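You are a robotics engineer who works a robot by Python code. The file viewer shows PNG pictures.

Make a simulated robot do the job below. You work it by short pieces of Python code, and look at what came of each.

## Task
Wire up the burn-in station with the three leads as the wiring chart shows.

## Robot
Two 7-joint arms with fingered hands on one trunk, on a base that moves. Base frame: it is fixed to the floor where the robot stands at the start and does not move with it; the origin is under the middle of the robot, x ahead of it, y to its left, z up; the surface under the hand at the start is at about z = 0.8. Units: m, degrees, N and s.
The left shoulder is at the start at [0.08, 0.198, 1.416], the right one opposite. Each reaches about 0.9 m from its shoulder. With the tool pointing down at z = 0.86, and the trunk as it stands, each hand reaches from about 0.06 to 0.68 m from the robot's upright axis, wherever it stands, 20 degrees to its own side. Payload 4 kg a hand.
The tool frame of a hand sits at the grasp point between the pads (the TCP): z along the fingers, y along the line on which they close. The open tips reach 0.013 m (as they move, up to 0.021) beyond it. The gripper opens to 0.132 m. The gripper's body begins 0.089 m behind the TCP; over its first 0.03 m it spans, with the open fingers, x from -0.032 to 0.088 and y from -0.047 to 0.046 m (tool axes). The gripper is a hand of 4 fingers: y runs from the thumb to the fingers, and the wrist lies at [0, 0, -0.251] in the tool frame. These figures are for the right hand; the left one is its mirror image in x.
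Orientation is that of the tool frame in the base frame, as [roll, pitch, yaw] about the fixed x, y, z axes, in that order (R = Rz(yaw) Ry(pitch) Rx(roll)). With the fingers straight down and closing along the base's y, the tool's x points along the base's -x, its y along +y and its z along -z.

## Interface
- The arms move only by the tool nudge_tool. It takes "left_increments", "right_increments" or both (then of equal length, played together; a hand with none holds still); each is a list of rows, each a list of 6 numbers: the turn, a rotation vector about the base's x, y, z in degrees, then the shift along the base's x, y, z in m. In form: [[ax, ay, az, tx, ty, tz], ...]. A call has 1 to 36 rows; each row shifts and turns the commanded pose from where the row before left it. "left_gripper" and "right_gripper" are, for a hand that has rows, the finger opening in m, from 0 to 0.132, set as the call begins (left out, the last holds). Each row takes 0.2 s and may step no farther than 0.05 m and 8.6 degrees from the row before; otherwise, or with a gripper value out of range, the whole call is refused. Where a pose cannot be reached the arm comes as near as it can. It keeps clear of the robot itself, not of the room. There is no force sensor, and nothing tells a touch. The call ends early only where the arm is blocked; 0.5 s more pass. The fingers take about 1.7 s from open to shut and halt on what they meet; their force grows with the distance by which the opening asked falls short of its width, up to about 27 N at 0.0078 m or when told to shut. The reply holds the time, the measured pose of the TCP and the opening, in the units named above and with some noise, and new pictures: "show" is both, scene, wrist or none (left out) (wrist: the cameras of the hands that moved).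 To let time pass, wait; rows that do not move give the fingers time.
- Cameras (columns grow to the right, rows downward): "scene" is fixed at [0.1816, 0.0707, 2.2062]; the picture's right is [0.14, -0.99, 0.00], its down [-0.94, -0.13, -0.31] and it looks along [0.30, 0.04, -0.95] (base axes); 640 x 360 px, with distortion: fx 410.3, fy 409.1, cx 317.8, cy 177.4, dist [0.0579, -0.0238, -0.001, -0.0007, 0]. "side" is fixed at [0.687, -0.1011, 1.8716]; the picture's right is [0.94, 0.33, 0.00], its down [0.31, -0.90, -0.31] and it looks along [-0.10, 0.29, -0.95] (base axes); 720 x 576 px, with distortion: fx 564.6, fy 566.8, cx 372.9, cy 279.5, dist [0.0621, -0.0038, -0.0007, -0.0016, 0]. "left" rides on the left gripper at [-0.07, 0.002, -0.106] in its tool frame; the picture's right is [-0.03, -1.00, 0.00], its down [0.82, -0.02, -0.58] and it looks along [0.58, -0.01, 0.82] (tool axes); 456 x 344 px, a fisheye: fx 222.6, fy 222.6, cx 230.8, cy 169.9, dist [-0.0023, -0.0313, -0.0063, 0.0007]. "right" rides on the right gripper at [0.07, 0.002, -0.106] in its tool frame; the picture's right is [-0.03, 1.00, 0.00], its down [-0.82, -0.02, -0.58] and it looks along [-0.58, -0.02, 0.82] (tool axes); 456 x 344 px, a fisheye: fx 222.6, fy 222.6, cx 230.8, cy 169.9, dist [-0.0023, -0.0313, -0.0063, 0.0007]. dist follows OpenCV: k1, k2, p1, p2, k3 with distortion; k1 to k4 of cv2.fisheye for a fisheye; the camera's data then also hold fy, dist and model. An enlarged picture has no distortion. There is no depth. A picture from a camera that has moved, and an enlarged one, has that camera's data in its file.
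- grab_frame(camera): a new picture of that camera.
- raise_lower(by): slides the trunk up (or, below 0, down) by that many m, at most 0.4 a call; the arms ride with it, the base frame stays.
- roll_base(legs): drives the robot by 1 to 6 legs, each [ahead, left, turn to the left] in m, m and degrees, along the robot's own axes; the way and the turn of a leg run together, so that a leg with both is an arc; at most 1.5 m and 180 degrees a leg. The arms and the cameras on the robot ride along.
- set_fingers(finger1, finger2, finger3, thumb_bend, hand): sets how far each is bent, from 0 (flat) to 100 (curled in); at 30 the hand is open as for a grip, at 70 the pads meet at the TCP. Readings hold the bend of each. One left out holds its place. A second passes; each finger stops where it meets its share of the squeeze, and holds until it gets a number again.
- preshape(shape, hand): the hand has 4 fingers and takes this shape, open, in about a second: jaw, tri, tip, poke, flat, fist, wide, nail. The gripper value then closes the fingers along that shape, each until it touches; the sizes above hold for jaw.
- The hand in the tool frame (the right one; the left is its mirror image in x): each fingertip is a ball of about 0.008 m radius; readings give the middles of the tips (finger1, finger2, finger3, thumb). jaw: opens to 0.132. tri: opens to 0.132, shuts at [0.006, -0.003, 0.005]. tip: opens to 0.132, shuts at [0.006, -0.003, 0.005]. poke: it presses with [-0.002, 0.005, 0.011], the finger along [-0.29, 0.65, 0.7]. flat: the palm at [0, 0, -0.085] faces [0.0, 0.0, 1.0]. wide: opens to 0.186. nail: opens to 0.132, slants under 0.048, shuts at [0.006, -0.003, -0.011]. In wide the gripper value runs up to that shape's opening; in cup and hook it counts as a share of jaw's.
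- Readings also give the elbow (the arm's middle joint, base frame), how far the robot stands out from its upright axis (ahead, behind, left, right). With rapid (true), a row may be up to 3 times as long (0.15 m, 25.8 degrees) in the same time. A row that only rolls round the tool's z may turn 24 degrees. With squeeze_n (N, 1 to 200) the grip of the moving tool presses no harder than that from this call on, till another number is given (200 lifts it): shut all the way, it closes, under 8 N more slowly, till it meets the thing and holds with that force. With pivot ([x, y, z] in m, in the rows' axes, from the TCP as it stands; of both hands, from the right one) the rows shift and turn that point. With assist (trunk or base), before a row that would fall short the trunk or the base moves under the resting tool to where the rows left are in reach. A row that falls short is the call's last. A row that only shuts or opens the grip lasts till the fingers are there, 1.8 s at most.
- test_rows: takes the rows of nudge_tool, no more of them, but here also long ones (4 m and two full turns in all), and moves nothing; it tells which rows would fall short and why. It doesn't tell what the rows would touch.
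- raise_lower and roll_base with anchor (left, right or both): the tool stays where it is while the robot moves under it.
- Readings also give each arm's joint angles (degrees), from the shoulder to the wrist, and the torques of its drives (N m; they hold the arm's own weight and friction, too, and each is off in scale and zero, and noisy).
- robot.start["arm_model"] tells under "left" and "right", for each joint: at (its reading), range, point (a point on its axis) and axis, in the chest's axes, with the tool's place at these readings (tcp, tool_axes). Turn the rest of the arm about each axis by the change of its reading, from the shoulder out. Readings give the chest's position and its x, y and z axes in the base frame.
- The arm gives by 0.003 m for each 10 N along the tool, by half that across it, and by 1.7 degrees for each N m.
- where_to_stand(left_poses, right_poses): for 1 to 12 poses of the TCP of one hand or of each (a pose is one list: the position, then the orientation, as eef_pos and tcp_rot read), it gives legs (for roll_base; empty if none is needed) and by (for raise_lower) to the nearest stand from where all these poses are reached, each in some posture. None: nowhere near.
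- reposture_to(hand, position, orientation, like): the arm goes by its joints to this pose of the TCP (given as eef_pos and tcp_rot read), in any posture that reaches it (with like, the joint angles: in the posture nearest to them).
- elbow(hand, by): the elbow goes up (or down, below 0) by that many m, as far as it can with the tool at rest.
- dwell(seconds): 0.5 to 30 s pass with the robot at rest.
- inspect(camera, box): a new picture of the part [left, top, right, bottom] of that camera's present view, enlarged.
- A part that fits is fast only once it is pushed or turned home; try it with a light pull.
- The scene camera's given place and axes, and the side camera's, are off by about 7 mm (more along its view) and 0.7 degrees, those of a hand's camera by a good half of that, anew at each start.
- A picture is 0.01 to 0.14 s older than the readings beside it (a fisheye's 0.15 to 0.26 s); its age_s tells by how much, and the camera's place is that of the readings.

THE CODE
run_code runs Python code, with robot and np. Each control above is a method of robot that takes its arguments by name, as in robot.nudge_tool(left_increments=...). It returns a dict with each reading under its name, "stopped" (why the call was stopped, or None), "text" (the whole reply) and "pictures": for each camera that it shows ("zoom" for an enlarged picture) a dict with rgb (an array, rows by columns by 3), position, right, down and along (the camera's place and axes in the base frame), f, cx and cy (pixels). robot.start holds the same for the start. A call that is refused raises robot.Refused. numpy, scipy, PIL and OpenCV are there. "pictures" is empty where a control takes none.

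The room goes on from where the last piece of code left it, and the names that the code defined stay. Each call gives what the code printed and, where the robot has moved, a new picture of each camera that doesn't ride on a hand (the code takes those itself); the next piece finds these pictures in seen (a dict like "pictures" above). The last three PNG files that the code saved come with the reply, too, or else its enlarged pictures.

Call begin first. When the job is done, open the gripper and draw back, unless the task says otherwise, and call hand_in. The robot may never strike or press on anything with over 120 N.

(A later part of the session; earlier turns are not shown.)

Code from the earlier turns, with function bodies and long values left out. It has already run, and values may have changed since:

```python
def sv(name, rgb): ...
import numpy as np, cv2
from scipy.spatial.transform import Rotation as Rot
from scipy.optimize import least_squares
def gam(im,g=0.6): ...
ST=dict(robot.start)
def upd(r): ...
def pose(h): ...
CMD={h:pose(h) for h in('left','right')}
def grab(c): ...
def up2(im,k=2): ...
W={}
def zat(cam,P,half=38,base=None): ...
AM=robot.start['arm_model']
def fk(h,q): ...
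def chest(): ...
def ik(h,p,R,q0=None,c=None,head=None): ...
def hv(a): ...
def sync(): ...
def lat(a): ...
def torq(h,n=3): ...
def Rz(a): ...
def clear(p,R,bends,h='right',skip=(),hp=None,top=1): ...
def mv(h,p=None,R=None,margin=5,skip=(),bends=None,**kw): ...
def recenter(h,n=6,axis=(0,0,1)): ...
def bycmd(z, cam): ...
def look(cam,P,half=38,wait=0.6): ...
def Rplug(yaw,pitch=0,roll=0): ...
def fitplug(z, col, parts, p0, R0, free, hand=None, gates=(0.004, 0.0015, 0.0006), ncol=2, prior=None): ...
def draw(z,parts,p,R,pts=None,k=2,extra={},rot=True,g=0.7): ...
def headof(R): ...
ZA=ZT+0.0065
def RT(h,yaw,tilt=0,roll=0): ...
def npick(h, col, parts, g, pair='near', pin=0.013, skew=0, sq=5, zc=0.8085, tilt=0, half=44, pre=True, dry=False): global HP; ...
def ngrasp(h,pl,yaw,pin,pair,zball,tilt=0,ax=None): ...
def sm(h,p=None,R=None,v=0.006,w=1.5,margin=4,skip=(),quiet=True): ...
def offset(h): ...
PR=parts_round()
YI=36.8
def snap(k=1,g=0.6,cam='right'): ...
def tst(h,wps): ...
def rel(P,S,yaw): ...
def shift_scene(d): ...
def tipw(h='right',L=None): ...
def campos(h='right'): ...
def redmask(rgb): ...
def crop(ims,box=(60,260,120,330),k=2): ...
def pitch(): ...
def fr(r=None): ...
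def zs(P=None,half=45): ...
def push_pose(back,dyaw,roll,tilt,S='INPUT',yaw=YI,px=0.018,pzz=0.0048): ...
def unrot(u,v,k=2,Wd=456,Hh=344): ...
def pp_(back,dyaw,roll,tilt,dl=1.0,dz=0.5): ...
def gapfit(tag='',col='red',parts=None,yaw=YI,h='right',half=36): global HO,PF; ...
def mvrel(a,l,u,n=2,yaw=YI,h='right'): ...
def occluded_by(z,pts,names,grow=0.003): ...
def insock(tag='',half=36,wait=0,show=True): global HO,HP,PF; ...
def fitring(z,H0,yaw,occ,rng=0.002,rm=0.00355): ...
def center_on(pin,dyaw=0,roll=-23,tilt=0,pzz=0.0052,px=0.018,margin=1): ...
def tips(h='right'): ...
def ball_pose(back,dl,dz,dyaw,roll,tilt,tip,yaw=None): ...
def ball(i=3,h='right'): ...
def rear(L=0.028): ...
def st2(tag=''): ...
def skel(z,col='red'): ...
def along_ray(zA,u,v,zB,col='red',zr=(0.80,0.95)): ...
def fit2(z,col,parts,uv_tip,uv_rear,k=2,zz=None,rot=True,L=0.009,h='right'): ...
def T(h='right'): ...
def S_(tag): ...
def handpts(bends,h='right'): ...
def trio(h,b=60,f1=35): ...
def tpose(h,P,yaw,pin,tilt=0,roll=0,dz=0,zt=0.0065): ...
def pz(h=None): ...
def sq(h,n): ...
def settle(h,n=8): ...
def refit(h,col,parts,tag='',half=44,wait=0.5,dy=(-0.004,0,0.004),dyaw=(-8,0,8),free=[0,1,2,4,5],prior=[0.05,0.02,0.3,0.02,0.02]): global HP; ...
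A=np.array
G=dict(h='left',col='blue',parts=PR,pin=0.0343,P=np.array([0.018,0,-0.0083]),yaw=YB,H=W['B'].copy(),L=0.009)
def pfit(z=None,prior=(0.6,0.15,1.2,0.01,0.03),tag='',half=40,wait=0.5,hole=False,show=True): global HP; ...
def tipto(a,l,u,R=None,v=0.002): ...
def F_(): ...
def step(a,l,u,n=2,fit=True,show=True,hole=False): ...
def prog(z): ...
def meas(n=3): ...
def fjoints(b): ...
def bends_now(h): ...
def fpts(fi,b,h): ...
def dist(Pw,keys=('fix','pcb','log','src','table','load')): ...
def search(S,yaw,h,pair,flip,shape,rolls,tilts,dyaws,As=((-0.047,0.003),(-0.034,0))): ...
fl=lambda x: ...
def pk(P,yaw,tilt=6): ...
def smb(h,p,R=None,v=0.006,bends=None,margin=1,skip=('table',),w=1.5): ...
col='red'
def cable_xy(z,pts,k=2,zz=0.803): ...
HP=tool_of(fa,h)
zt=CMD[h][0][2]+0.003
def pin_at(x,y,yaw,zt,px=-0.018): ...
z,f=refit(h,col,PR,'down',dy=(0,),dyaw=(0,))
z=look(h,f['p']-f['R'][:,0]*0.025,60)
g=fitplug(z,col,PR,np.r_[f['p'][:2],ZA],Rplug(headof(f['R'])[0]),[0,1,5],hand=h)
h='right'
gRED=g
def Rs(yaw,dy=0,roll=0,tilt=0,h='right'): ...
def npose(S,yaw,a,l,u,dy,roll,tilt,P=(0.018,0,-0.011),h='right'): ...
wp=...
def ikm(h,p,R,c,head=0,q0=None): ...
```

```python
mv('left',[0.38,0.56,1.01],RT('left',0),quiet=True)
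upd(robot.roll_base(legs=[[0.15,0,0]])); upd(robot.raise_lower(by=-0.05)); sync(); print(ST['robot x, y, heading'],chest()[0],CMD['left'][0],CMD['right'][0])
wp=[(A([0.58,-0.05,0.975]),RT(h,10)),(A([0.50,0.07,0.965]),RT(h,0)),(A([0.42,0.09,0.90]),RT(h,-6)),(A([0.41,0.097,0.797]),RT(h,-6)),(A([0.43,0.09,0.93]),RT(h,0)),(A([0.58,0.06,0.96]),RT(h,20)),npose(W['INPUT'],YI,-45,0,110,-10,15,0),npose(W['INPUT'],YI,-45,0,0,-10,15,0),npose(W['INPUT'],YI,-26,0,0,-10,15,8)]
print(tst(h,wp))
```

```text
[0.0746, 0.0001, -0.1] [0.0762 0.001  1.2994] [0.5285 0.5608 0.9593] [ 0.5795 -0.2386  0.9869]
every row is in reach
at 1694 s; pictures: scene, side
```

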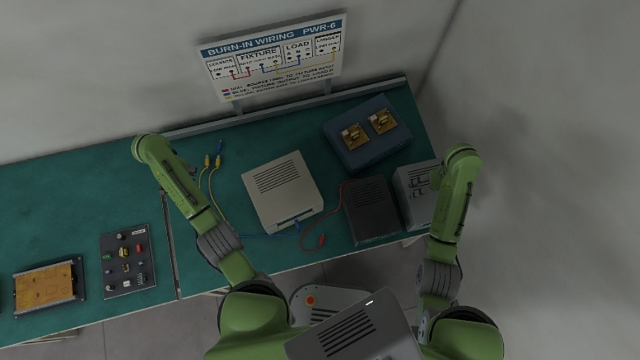

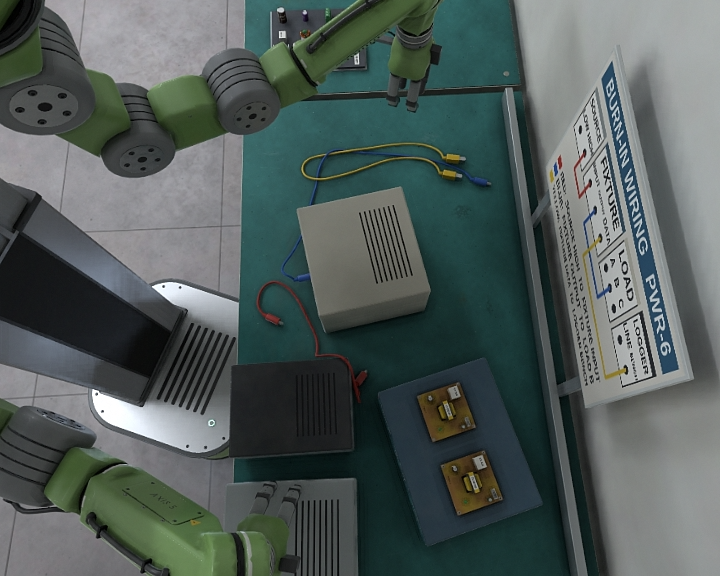

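```python
h='right'
mv(h,[0.60,-0.05,0.985],RT(h,10),quiet=True); mv(h,[0.60,0.05,0.985],RT(h,0)); upd(robot.dwell(seconds=0.6)); c1=bycmd(grab(h),h)
mv(h,[0.61,0.06,0.975],RT(h,-50)); upd(robot.dwell(seconds=0.6)); c2=bycmd(grab(h),h)
sv('a.png',np.rot90(up2(gam(c1['rgb'],0.5),2),2)); sv('b.png',np.rot90(up2(gam(c2['rgb'],0.5),2),2))
```

```text
right at [0.5984 0.051  0.9827] err mm [-1.6  1.  -2.3] q [-29.0, 14.0, 64.6, 35.2, 117.7, 150.5, 56.5] t 1696.7 
right at [0.6089 0.0599 0.974 ] err mm [-1.1 -0.1 -1. ] q [-29.2, 19.3, 51.7, 43.4, 117.2, 151.5, 106.1] t 1699.6
at 1700 s; pictures: scene, side, a.png, b.png
```

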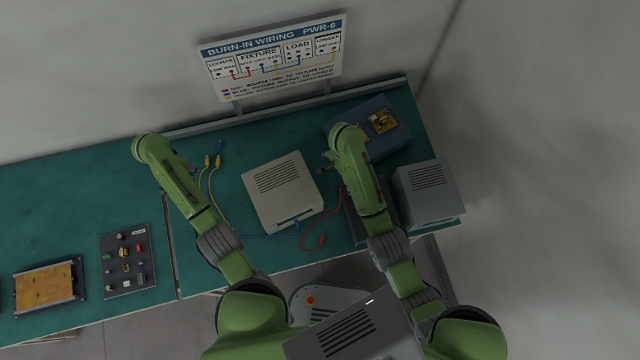

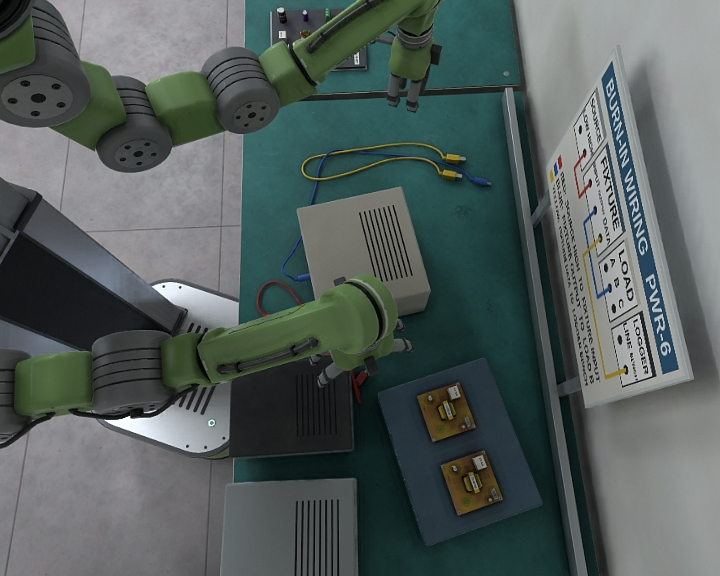

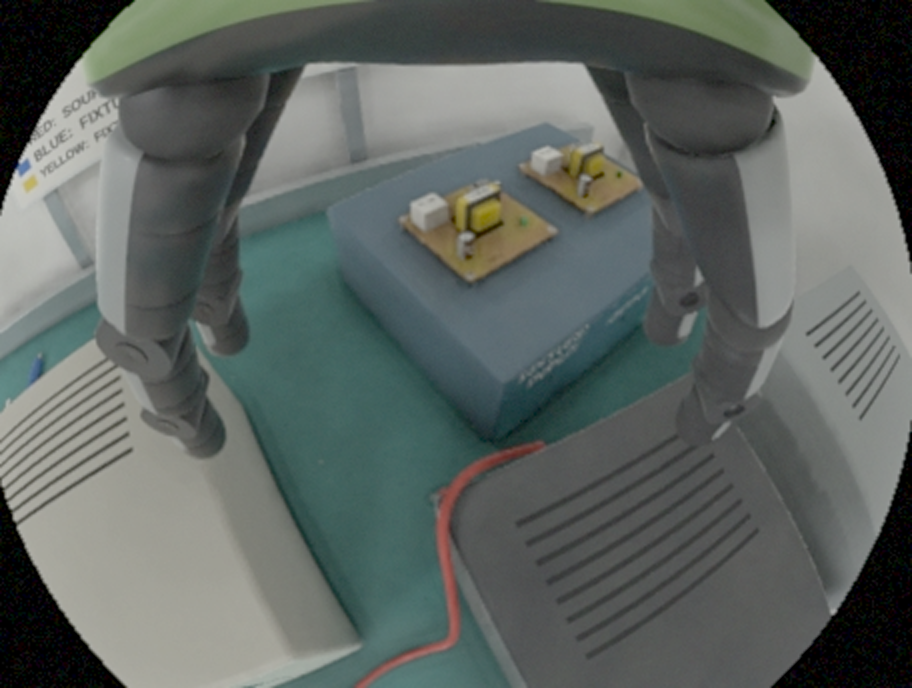

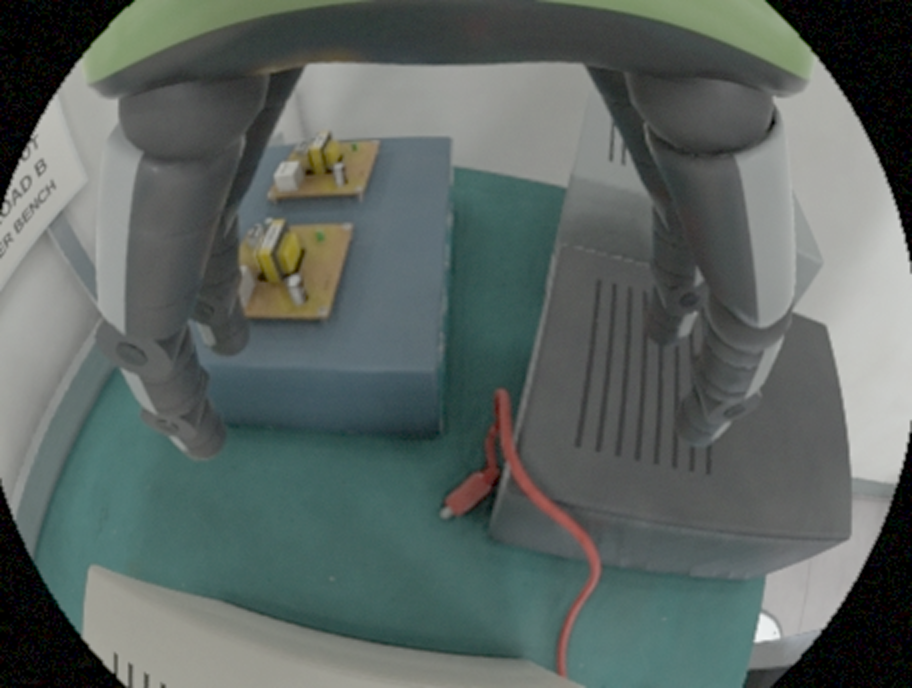

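```python
mv(h,[0.63,-0.01,0.975],RT(h,25),quiet=True)
sq(h,27); upd(robot.preshape(shape='nail',hand=h)); upd(robot.nudge_tool(right_increments=[[0]*6],right_gripper=0.004)); print(settle(h))
upd(robot.set_fingers(hand=h,finger2=0,finger3=0)); print(settle(h,15),bends_now(h))
HI=W['INPUT'].copy()
for a,u in [(-46,110),(-46,70),(-46,40),(-46,3),(-43,0),(-39,0),(-34,0)]:
    print(a,u,[(ti,ro,clear(*npose(HI,YI,a,0,u,-11,ro,ti),bends_now(h),h)) for ti,ro in((-3,12),(0,12),(4,12))])
```

```text
[[18.0, 9.8, -10.5], [-17.8, 10.1, -11.1], [-17.9, -8.6, -11.1], [18.7, -9.5, -9.3]]
[[18.0, 9.8, -10.5], [-18.4, 102.2, -11.5], [-17.4, -103.4, -13.3], [18.6, -10.3, -10.5]] [('n', np.float64(0.0098)), 0.9230769230769177, 0.0, ('n', np.float64(0.0103))]
-46 110 [(-3, 12, (39.9, 'log', 'f4.2')), (0, 12, (39.9, 'log', 'f4.2')), (4, 12, (39.9, 'log', 'f4.2'))]
-46 70 [(-3, 12, (8.3, 'log', 'f4.2')), (0, 12, (8.3, 'log', 'f4.2')), (4, 12, (8.3, 'log', 'f4.2'))]
-46 40 [(-3, 12, (4.5, 'log', 'f1.1')), (0, 12, (4.1, 'log', 'f1.1')), (4, 12, (3.1, 'log', 'f1.1'))]
-46 3 [(-3, 12, (4.5, 'log', 'f1.1')), (0, 12, (3.7, 'log', 'f1.0')), (4, 12, (1.2, 'log', 'f1.0'))]
-43 0 [(-3, 12, (5.4, 'fix', 'f3.0')), (0, 12, (6.6, 'log', 'f1.0')), (4, 12, (4.1, 'log', 'f1.0'))]
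-39 0 [(-3, 12, (1.7, 'fix', 'f3.0')), (0, 12, (4.9, 'fix', 'f3.0')), (4, 12, (8.0, 'log', 'f1.0'))]
-34 0 [(-3, 12, (-3.3, 'fix', 'f3.0')), (0, 12, (-0.0, 'fix', 'f3.0')), (4, 12, (4.5, 'fix', 'f3.0'))]
at 1717 s; pictures: scene, side
```

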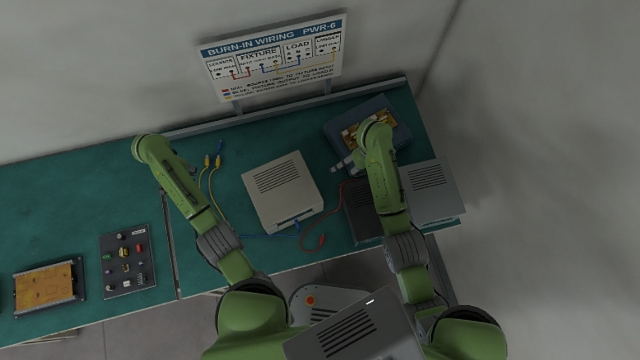

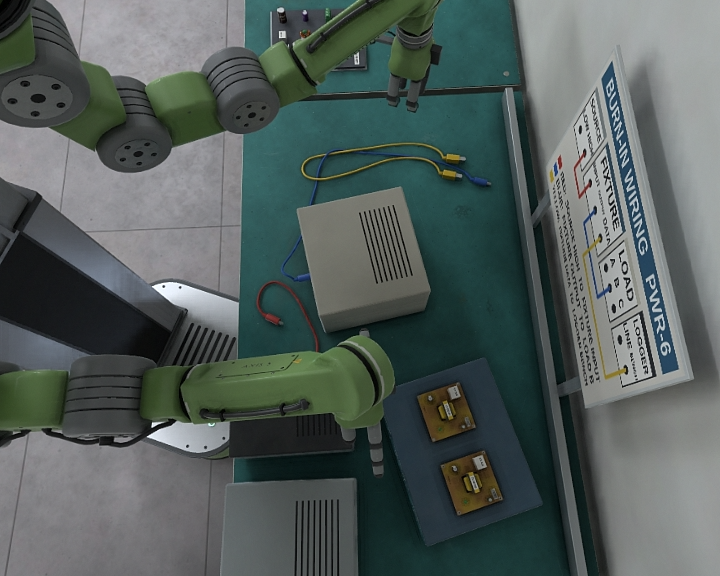

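```python
G.update(h='right',col='red',yaw=YI,H=HI.copy(),P=A([0.018,0,-0.009]),pin=0.035)
mv(h,*npose(HI,YI,-45.5,-6,100,-12,12,-3),quiet=True); recenter(h,4); t0=torq(h,1)
for u in (75,55,35,18,4):
    sm(h,*npose(HI,YI,-45.5,-6,u,-12,12,-3),v=0.004,margin=1.5); upd(robot.dwell(seconds=0.5)); print(u,F_(),np.round((pose(h)[0]-CMD[h][0])*1000,1),ST['right_joint angles'],clear(*CMD[h],bends_now(h),h))
z=look(h,HI-hv(YI)*0.015,45,0.3); sv('a.png',draw(z,None,None,None,extra={'h':HI},g=0.5)); sv('b.png',snap(2,0.5))
print(fitring(z,HI,YI,[],0.003))
```

```text
recenter [-0.4 -1.2 -1.7] [-0.06  0.15 -0.17] sd [0.3 0.4 0.4]
75 [-0.92 -0.03  0.37] [-1.5  0.3 -0.1] [-13.9, 25.5, 46.5, 26.9, 140.7, 134.8, 31.1] (9.6, 'log', 'f4.2')
55 [-0.21 -0.07 -0.18] [1.3 0.3 1. ] [-13.9, 26.4, 42.4, 28.0, 143.1, 131.1, 33.3] (5.3, 'log', 'f1.2')
35 [-0.4   0.07 -0.09] [-0.3  0.5 -0.8] [-13.9, 26.8, 38.8, 28.9, 145.3, 127.4, 35.2] (4.1, 'log', 'f1.1')
18 [ 0.45  0.02 -0.34] [-0.2  0.4  0.7] [-13.9, 27.7, 35.7, 29.2, 147.2, 124.3, 36.8] (4.1, 'log', 'f1.1')
4 [-0.06 -0.36 -0.15] [-2.1  0.5 -0.4] [-14.0, 28.4, 33.1, 29.3, 148.8, 121.5, 38.1] (4.1, 'log', 'f1.1')
Traceback (most recent call last):
  File "code237", line 5, in <module>
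    z=look(h,HI-hv(YI)*0.015,45,0.3); sv('a.png',draw(z,None,None,None,extra={'h':HI},g=0.5)); sv('b.png',snap(2,0.5))
  File "code32", line 14, in look
    if wait: upd(robot.dwell(seconds=wait))
                 ~~~~~~~~~~~^^^^^^^^^^^^^^
Refused: 0.3 is not a number from 0.5 to 30
at 1738 s; pictures: scene, side
```

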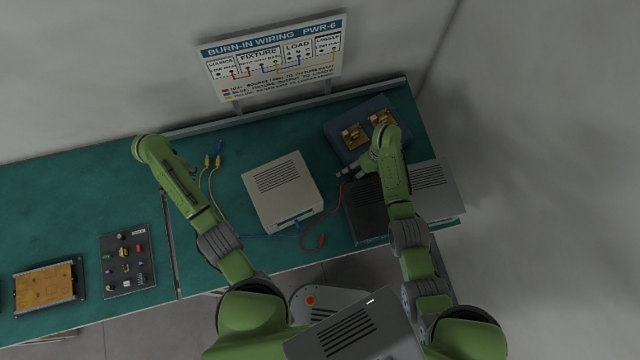

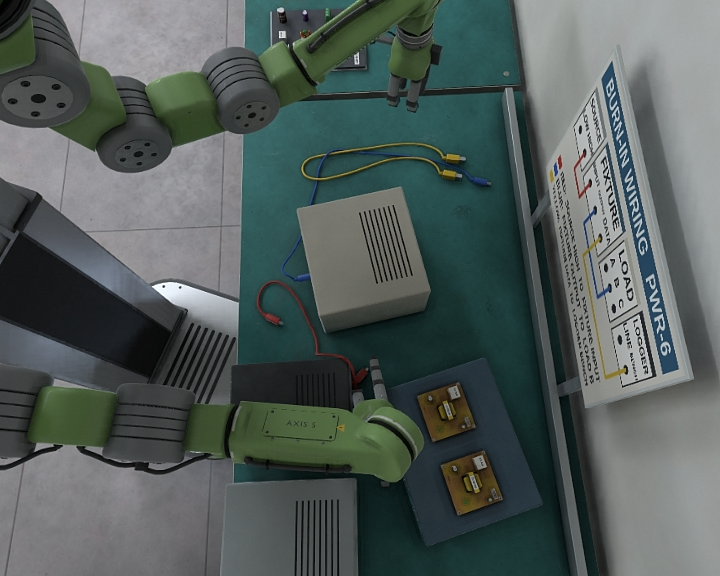

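```python
z=look(h,HI-hv(YI)*0.015,45,0.5); sv('a.png',draw(z,None,None,None,extra={'h':HI},g=0.5)); sv('b.png',snap(2,0.5))
r_=fitring(z,HI,YI,[],0.003); print(r_,rel(r_[0],HI,YI))
```

```text
(array([ 0.6757, -0.0154,  0.8446]), np.float32(1.0), 0) [-0.    2.75 -2.  ]
at 1738 s; pictures: scene, side, a.png, b.png
```

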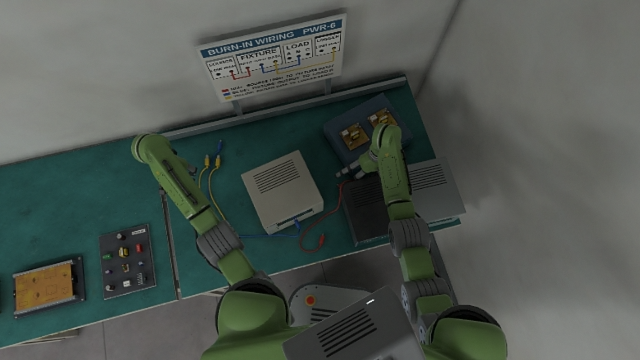

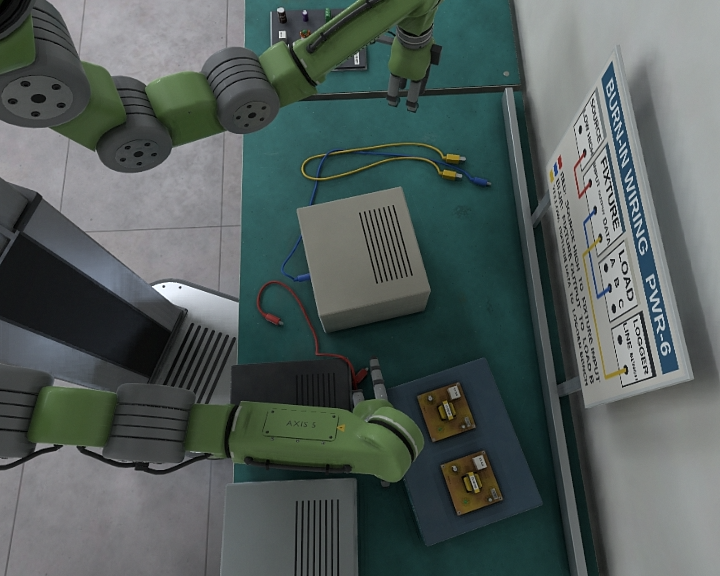

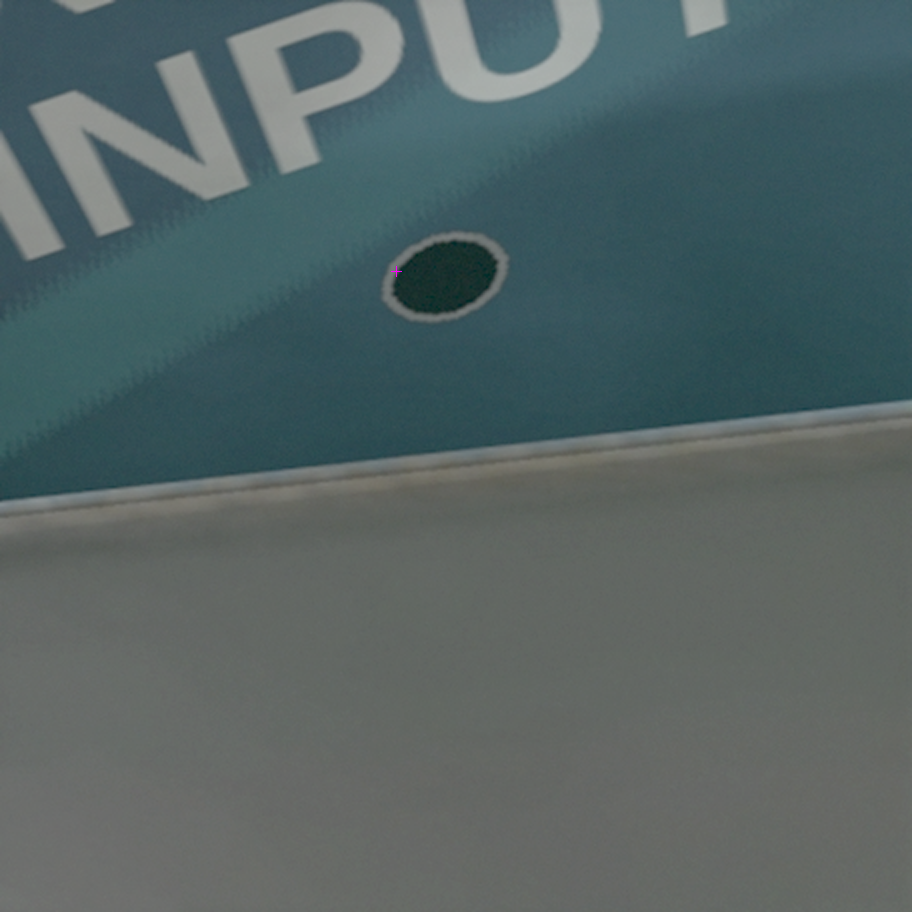

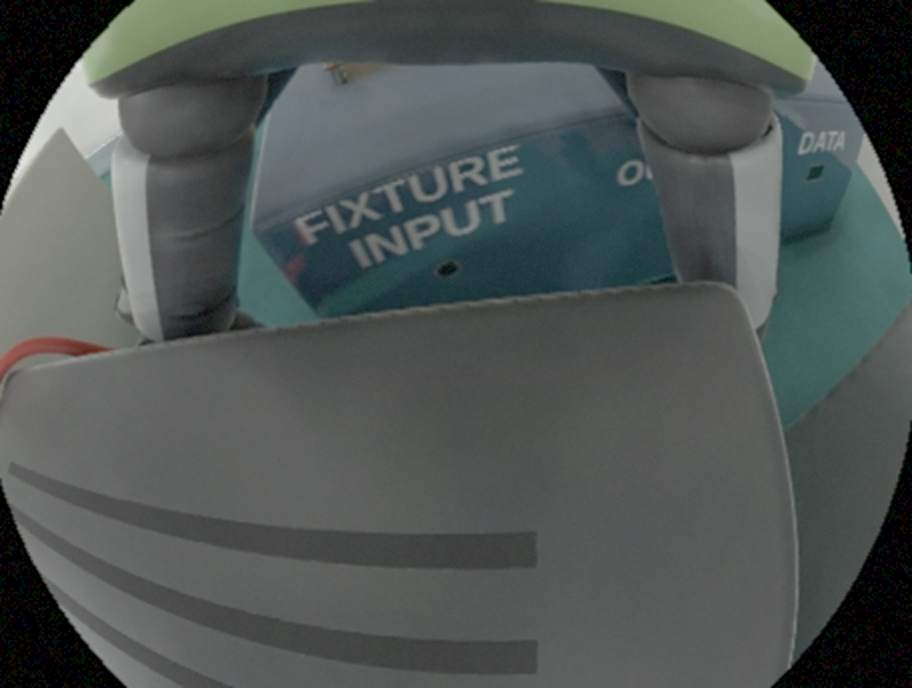

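```python
HI=r_[0].copy(); G['H']=HI.copy()
sm(h,CMD[h][0]+[0,0,0.11],v=0.008,margin=1.5)
mv(h,[0.60,0.0,0.965],RT(h,15),quiet=True)
upd(robot.preshape(shape='nail',hand=h)); upd(robot.nudge_tool(right_increments=[[0]*6],right_gripper=0.020)); print(settle(h))
g=gRED; yw=headof(g['R'])[0]; p,R=ngrasp(h,g['p'],yw,0.033,'near',0.8085)
mv(h,[0.50,0.07,0.96],RT(h,0),quiet=True); mv(h,[0.43,0.09,0.925],R,quiet=True,margin=3); mv(h,p+[0,0,0.045],R,step=0.02)
z=look(h,g['p']-hv(yw)*0.015,44); g=fitplug(z,col,PR,g['p'],g['R'],[0,1,5],hand=h,gates=(0.006,0.002,0.0007)); print(g['p'],headof(g['R']),g['n'],g['rms']); sv('a.png',draw(z,PR,g['p'],g['R'],g['pts'],k=1))
```

```text
[[18.0, 17.2, -11.2], [-17.9, 17.8, -11.1], [-17.9, -18.1, -10.8], [17.5, -17.7, -10.2]]
right at [0.4103 0.098  0.8433] err mm [0.9 0.4 0.8] q [-49.1, -14.8, 51.1, 70.6, 128.7, 135.9, 94.3] t 1752.1 
[0.4219 0.0964 0.8068] (np.float64(-7.7284177194015085), np.float64(0.0)) 469 0.16593649101720392
at 1753 s; pictures: scene, side, a.png
```

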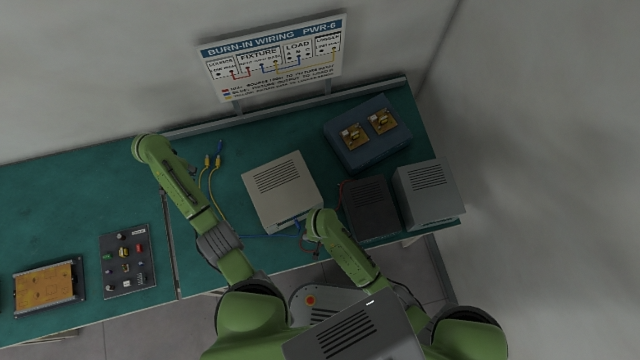

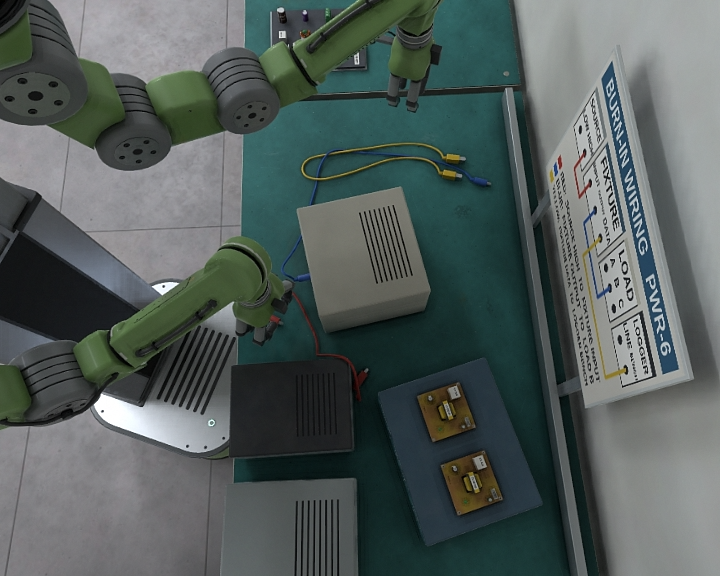

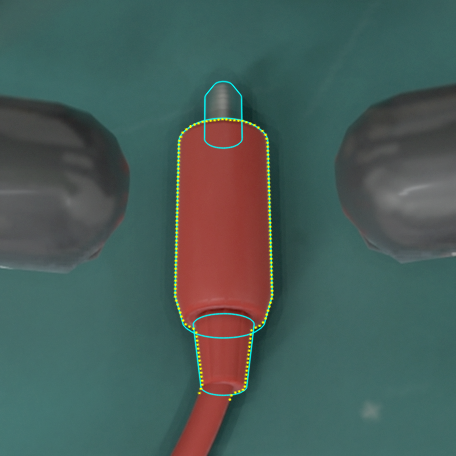

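```python
ims=[]
z,fa=npick(h,col,PR,g,'near',0.0325,dry=True); print(pz()); ims.append(draw(z,PR,fa['p'],fa['R'],k=1))
upd(robot.nudge_tool(right_increments=[[0]*6],right_gripper=0.0,squeeze_n=6)); print(settle(h)); z,f=refit(h,col,PR,'shut',dy=(0,),dyaw=(-8,0,8))
sm(h,CMD[h][0]+[0,0,0.012],v=0.002,margin=-8); z,f=refit(h,col,PR,'up',dy=(0,),dyaw=(0,)); print(T(h))
sv('a.png',np.hstack(ims))
```

```text
in tool: front mm [-14.78   1.07  10.7 ] axis [-1.     0.003  0.   ] pitch(up+) -0.0 n 526 rms 0.13
  in tool: front mm [-14.26  -0.26  -3.3 ] axis [-1.     0.003  0.   ] pitch(up+) -0.0 n 569 rms 0.16
1.5 [-0.5 -0.7  0.8] meas z 0.8008 plug in tool [-16.72  -0.62  -6.93] tips z [-0.0112 -0.0111 -0.0108 -0.0102]
0.3 [-0.2 -0.   0.2] meas z 0.7978 plug in tool [-15.59  -0.5   -8.03] tips z [-0.0112 -0.0111 -0.0108 -0.0102]
-0.9 [-1.1 -0.4  0.3] meas z 0.7966 plug in tool [-15.77  -0.84  -9.53] tips z [-0.0113 -0.0111 -0.0108 -0.0102]
-2.1 [-2.5 -1.8 -0.9] meas z 0.7968 plug in tool [-16.38  -0.7   -9.68] tips z [-0.0113 -0.0111 -0.0108 -0.0102]
-3.3 [-1.9 -2.2 -2.3] meas z 0.7964 plug in tool [-16.35  -1.26  -9.47] tips z [-0.0113 -0.0103 -0.0108 -0.0102]
(np.float64(-9.47), np.float64(-1.6))
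[[18.5, 8.8, -13.1], [-18.0, 9.9, -12.4], [-17.8, -9.5, -11.4], [17.3, -11.2, -11.7]]
shut  in tool: front mm [-14.27   0.7  -10.28] axis [-0.999  0.046  0.014] pitch(up+) -0.8 n 178 rms 0.01
     pz (np.float64(-10.23), np.float64(-3.7)) tips [[-18.0, 9.9, -12.4], [-17.8, -9.5, -11.4]]
up  in tool: front mm [-14.     0.48 -10.12] axis [-0.999  0.039 -0.009] pitch(up+) 0.5 n 187 rms 0.02
     pz (np.float64(-10.16), np.float64(-4.0)) tips [[-18.0, 9.9, -11.2], [-18.2, -10.3, -11.8]]
[[18.5, 8.8, -13.1], [-18.0, 9.9, -11.2], [-18.2, -10.3, -11.8], [17.8, -11.2, -11.2]]
at 1768 s; pictures: scene, side, a.png
```

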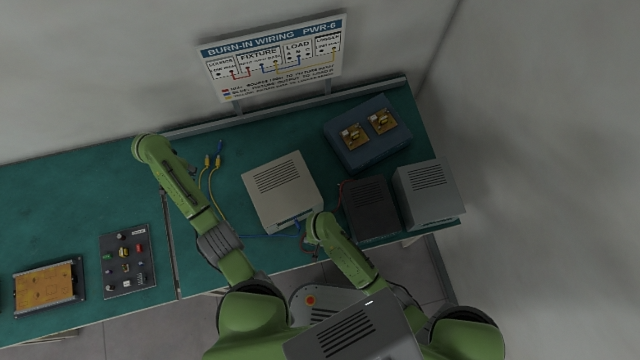

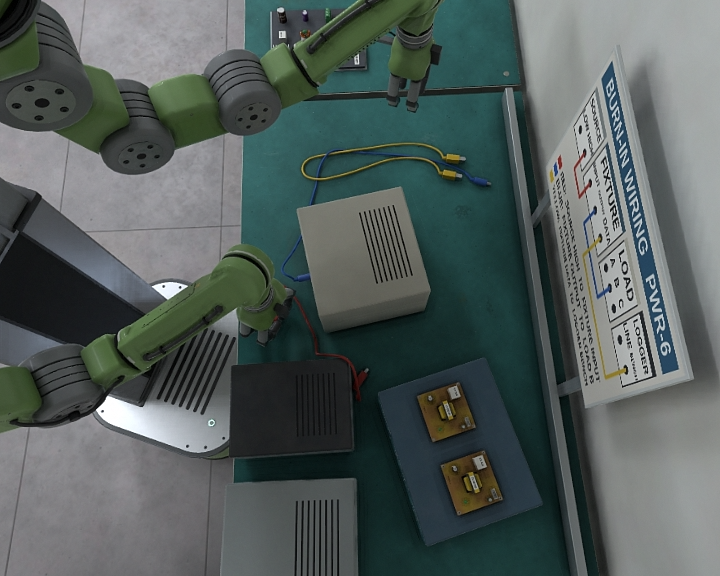

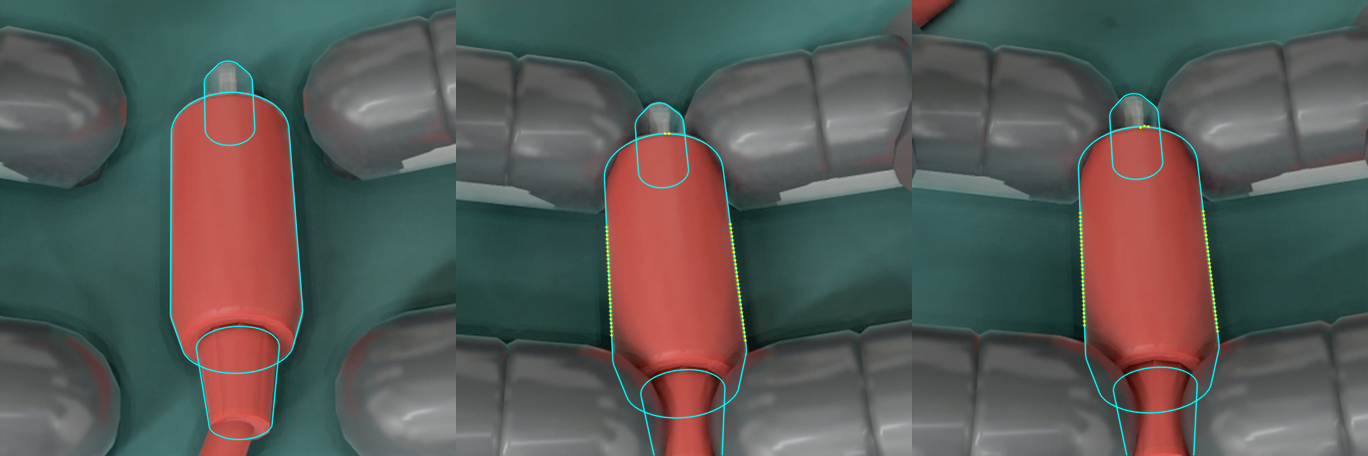

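```python
ims=[]
wp=[(A([0.425,0.09,0.90]),RT(h,0)),(A([0.47,0.08,0.942]),RT(h,15)),(A([0.56,0.085,0.945]),RT(h,25)),(A([0.635,0.075,0.935]),RT(h,25)),npose(HI,YI,-42,-10,92,-12,6,-2)]
print(tst(h,wp))
for i,(p,R) in enumerate(wp):
    sm(h,p,R,v=0.005)
    if i in (1,3,4):
        z,f=refit(h,col,PR,str(i),dy=(0,),dyaw=(0,))
        if f['n']<120: break
sv('a.png',np.hstack(ims)); sv('b.png',snap(2,0.5))
```

```text
every row is in reach
1  in tool: front mm [-14.13   0.39  -9.93] axis [-0.999  0.032 -0.028] pitch(up+) 1.6 n 180 rms 0.01
     pz (np.float64(-10.04), np.float64(-3.9)) tips [[-17.9, 9.0, -12.2], [-18.2, -10.3, -11.8]]
3  in tool: front mm [-14.15   0.24  -9.95] axis [-1.     0.027 -0.014] pitch(up+) 0.8 n 174 rms 0.01
     pz (np.float64(-10.0), np.float64(-3.9)) tips [[-17.9, 9.0, -12.2], [-18.1, -8.9, -11.0]]
4  in tool: front mm [-14.     0.19  -7.85] axis [-0.999  0.019  0.049] pitch(up+) -2.8 n 169 rms 0.03
     pz (np.float64(-7.66), np.float64(-4.0)) tips [[-17.9, 9.0, -12.2], [-18.1, -8.9, -11.0]]
at 1795 s; pictures: scene, side, a.png, b.png
```

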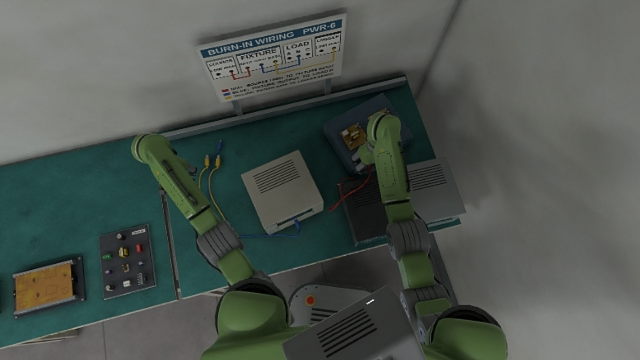

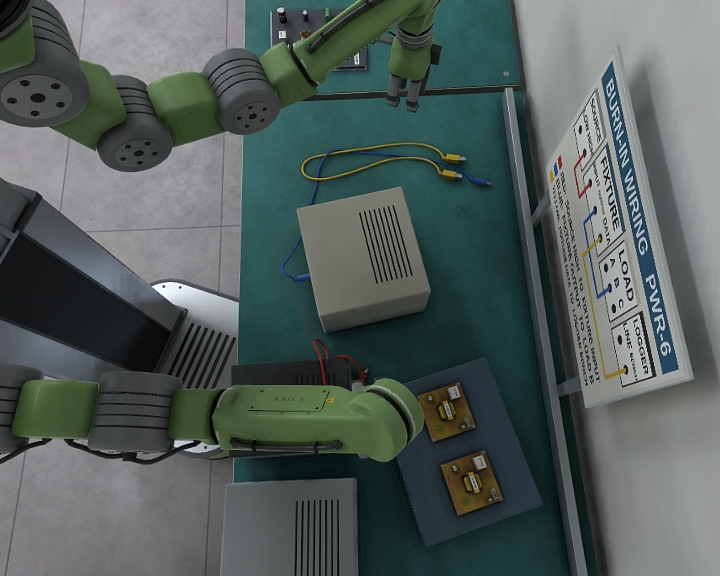

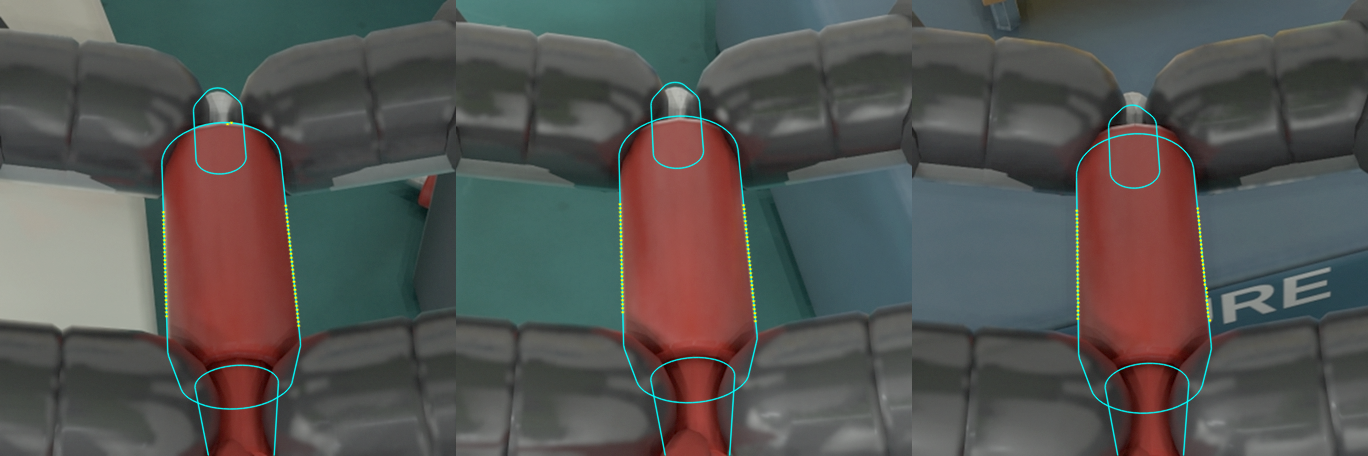

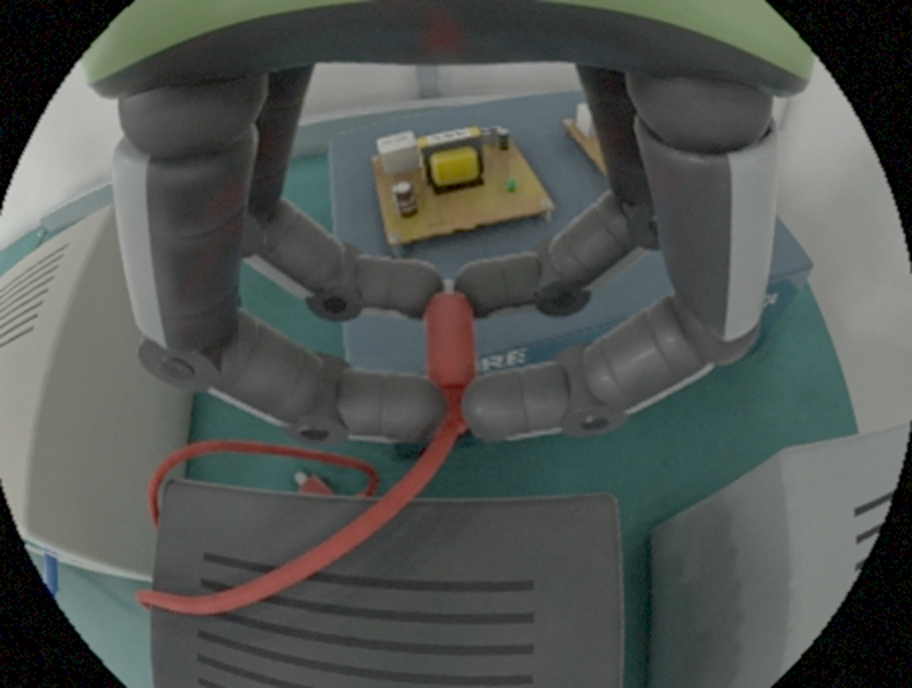

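```python
ims=[]; HP=(A([-0.0141,0.0003,-0.0100]),HP[1]@Rot.from_euler('y',-3,degrees=True).as_matrix())
sm(h,*npose(HI,YI,-42,-10,92,-12,6,-2))
upd(robot.set_fingers(hand=h,finger2=0,finger3=0)); print(settle(h,30))
z,f=refit(h,col,PR,'spread',dy=(0,),dyaw=(-6,0,6)); print(T(h)); sv('a.png',np.hstack(ims)); sv('b.png',snap(2,0.5))
```

```text
[[17.7, 7.9, -10.8], [-17.6, 22.7, -4.6], [-17.7, -23.5, -5.4], [18.4, -10.1, -10.8]]
spread  in tool: front mm [-15.4   -0.63  -5.82] axis [-0.998  0.005  0.065] pitch(up+) -3.7 n 322 rms 0.06
     pz (np.float64(-5.66), np.float64(-2.6)) tips [[-17.6, 22.7, -4.6], [-17.7, -23.5, -5.4]]
[[17.7, 7.9, -10.8], [-17.6, 22.7, -4.6], [-17.7, -23.5, -5.4], [18.4, -10.1, -10.8]]
at 1798 s; pictures: scene, side, a.png, b.png
```

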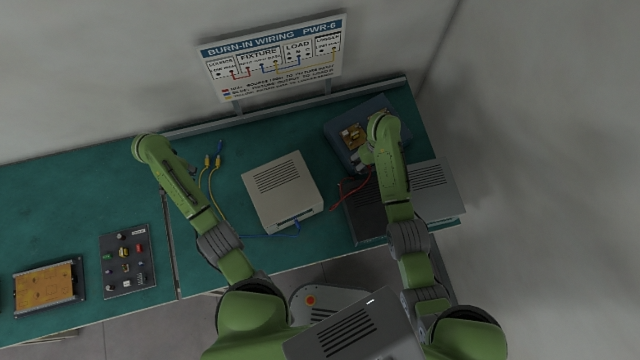

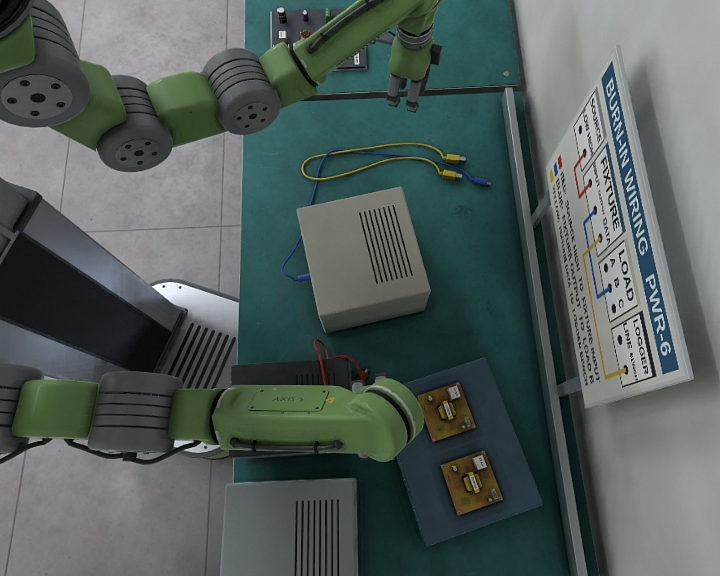

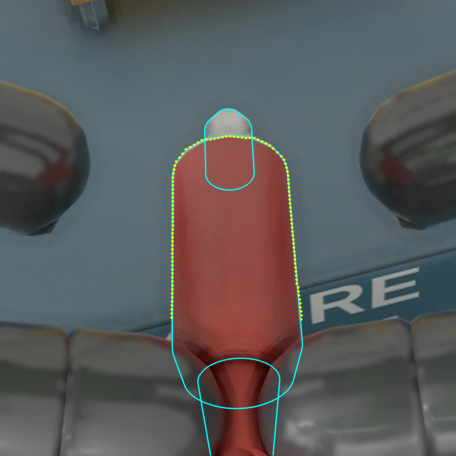

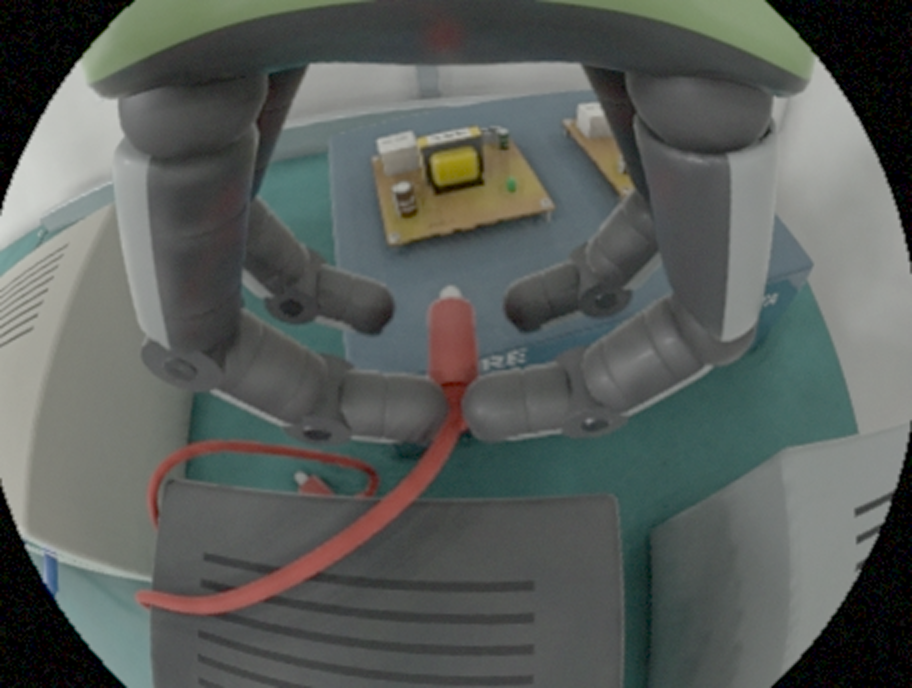

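```python
ims=[]
for i in range(10):
    upd(robot.set_fingers(hand=h,finger2=0,finger3=0)); t=settle(h,20); print(t)
    if t[1][1]>100 and t[2][1]<-100: break
    if t[0][1]-t[3][1]>22: break
z,f=refit(h,col,PR,'spread',dy=(0,),dyaw=(0,)); sv('a.png',np.hstack(ims))
```

```text
[[17.7, 7.9, -10.8], [-18.0, 36.2, -1.2], [-17.7, -37.8, -1.0], [18.7, -9.6, -10.4]]
[[17.7, 7.9, -10.8], [-17.9, 51.6, -1.2], [-17.8, -52.7, 0.9], [17.8, -9.5, -10.7]]
[[18.6, 8.3, -10.8], [-17.7, 62.1, -0.1], [-18.6, -64.6, 0.9], [17.8, -10.1, -12.2]]
[[17.6, 7.4, -9.8], [-18.5, 70.3, -1.3], [-18.6, -72.0, -0.8], [18.8, -9.7, -11.9]]
[[17.6, 7.4, -9.8], [-17.9, 73.6, -0.8], [-18.2, -77.4, -2.1], [18.8, -9.7, -11.9]]
[[18.6, 7.9, -8.4], [-17.9, 75.0, -0.4], [-17.5, -81.3, -2.0], [17.1, -9.9, -11.0]]
[[18.6, 7.9, -8.4], [-18.0, 77.9, -2.8], [-17.9, -85.5, -2.9], [18.0, -9.5, -11.9]]
[[18.6, 7.9, -8.4], [-18.2, 82.4, -3.2], [-17.8, -88.1, -4.0], [18.1, -8.6, -12.3]]
[[18.6, 7.9, -8.4], [-17.6, 83.8, -3.3], [-17.8, -93.6, -5.8], [18.1, -8.6, -12.3]]
[[18.4, 5.6, -9.6], [-17.7, 102.6, -11.8], [-18.7, -103.5, -13.8], [17.1, -8.1, -13.1]]
code36:50: RuntimeWarning: Mean of empty slice.
  return dict(p=p,R=R,x=x,n=len(P),rms=float(np.sqrt((r**2).mean())),pts=P)
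numpy/_core/_methods.py:144: RuntimeWarning: invalid value encountered in scalar divide
  ret = ret.dtype.type(ret / rcount)
spread  in tool: front mm [-15.4   -0.63  -5.82] axis [-0.998  0.005  0.065] pitch(up+) -3.7 n 0 rms nan
     pz (np.float64(-5.66), np.float64(-2.6)) tips [[-17.3, 104.0, -13.0], [-18.7, -103.5, -13.8]]
at 1827 s; pictures: scene, side, a.png
```

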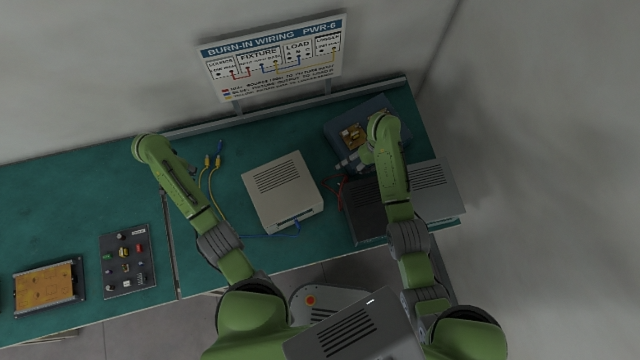

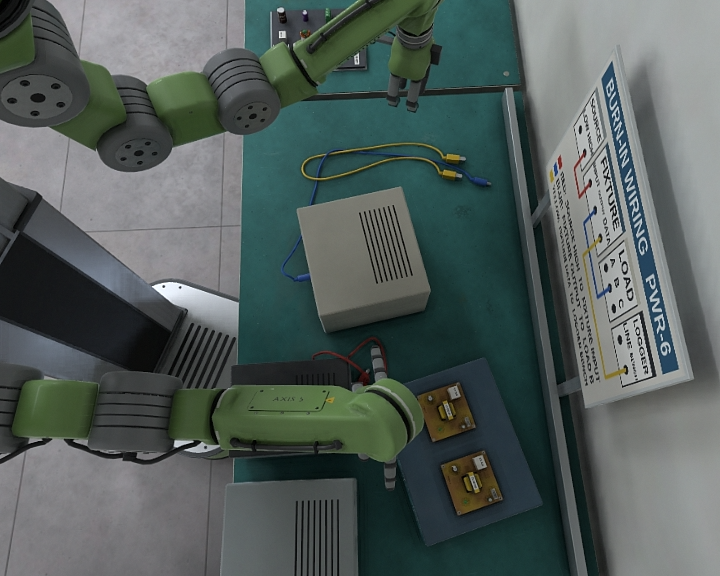

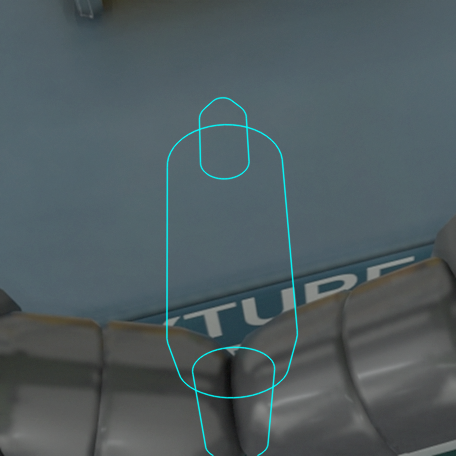

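```python
mv(h,[0.63,0.02,0.975],RT(h,10),quiet=True); sq(h,27); upd(robot.preshape(shape='jaw',hand=h)); settle(h)
mv(h,[0.625,0.05,0.975],RT(h,-45),quiet=True); upd(robot.dwell(seconds=0.6)); c2=bycmd(grab(h),h); sv('a.png',np.rot90(up2(gam(c2['rgb'],0.5),2),2))
mv(h,[0.60,-0.2,0.98],RT(h,0),quiet=True); zs_=zat('side',A([0.58,0.05,0.85]),60); sv('b.png',gam(zs_['rgb'],0.6))
```

```text
at 1835 s; pictures: scene, side, a.png, b.png
```

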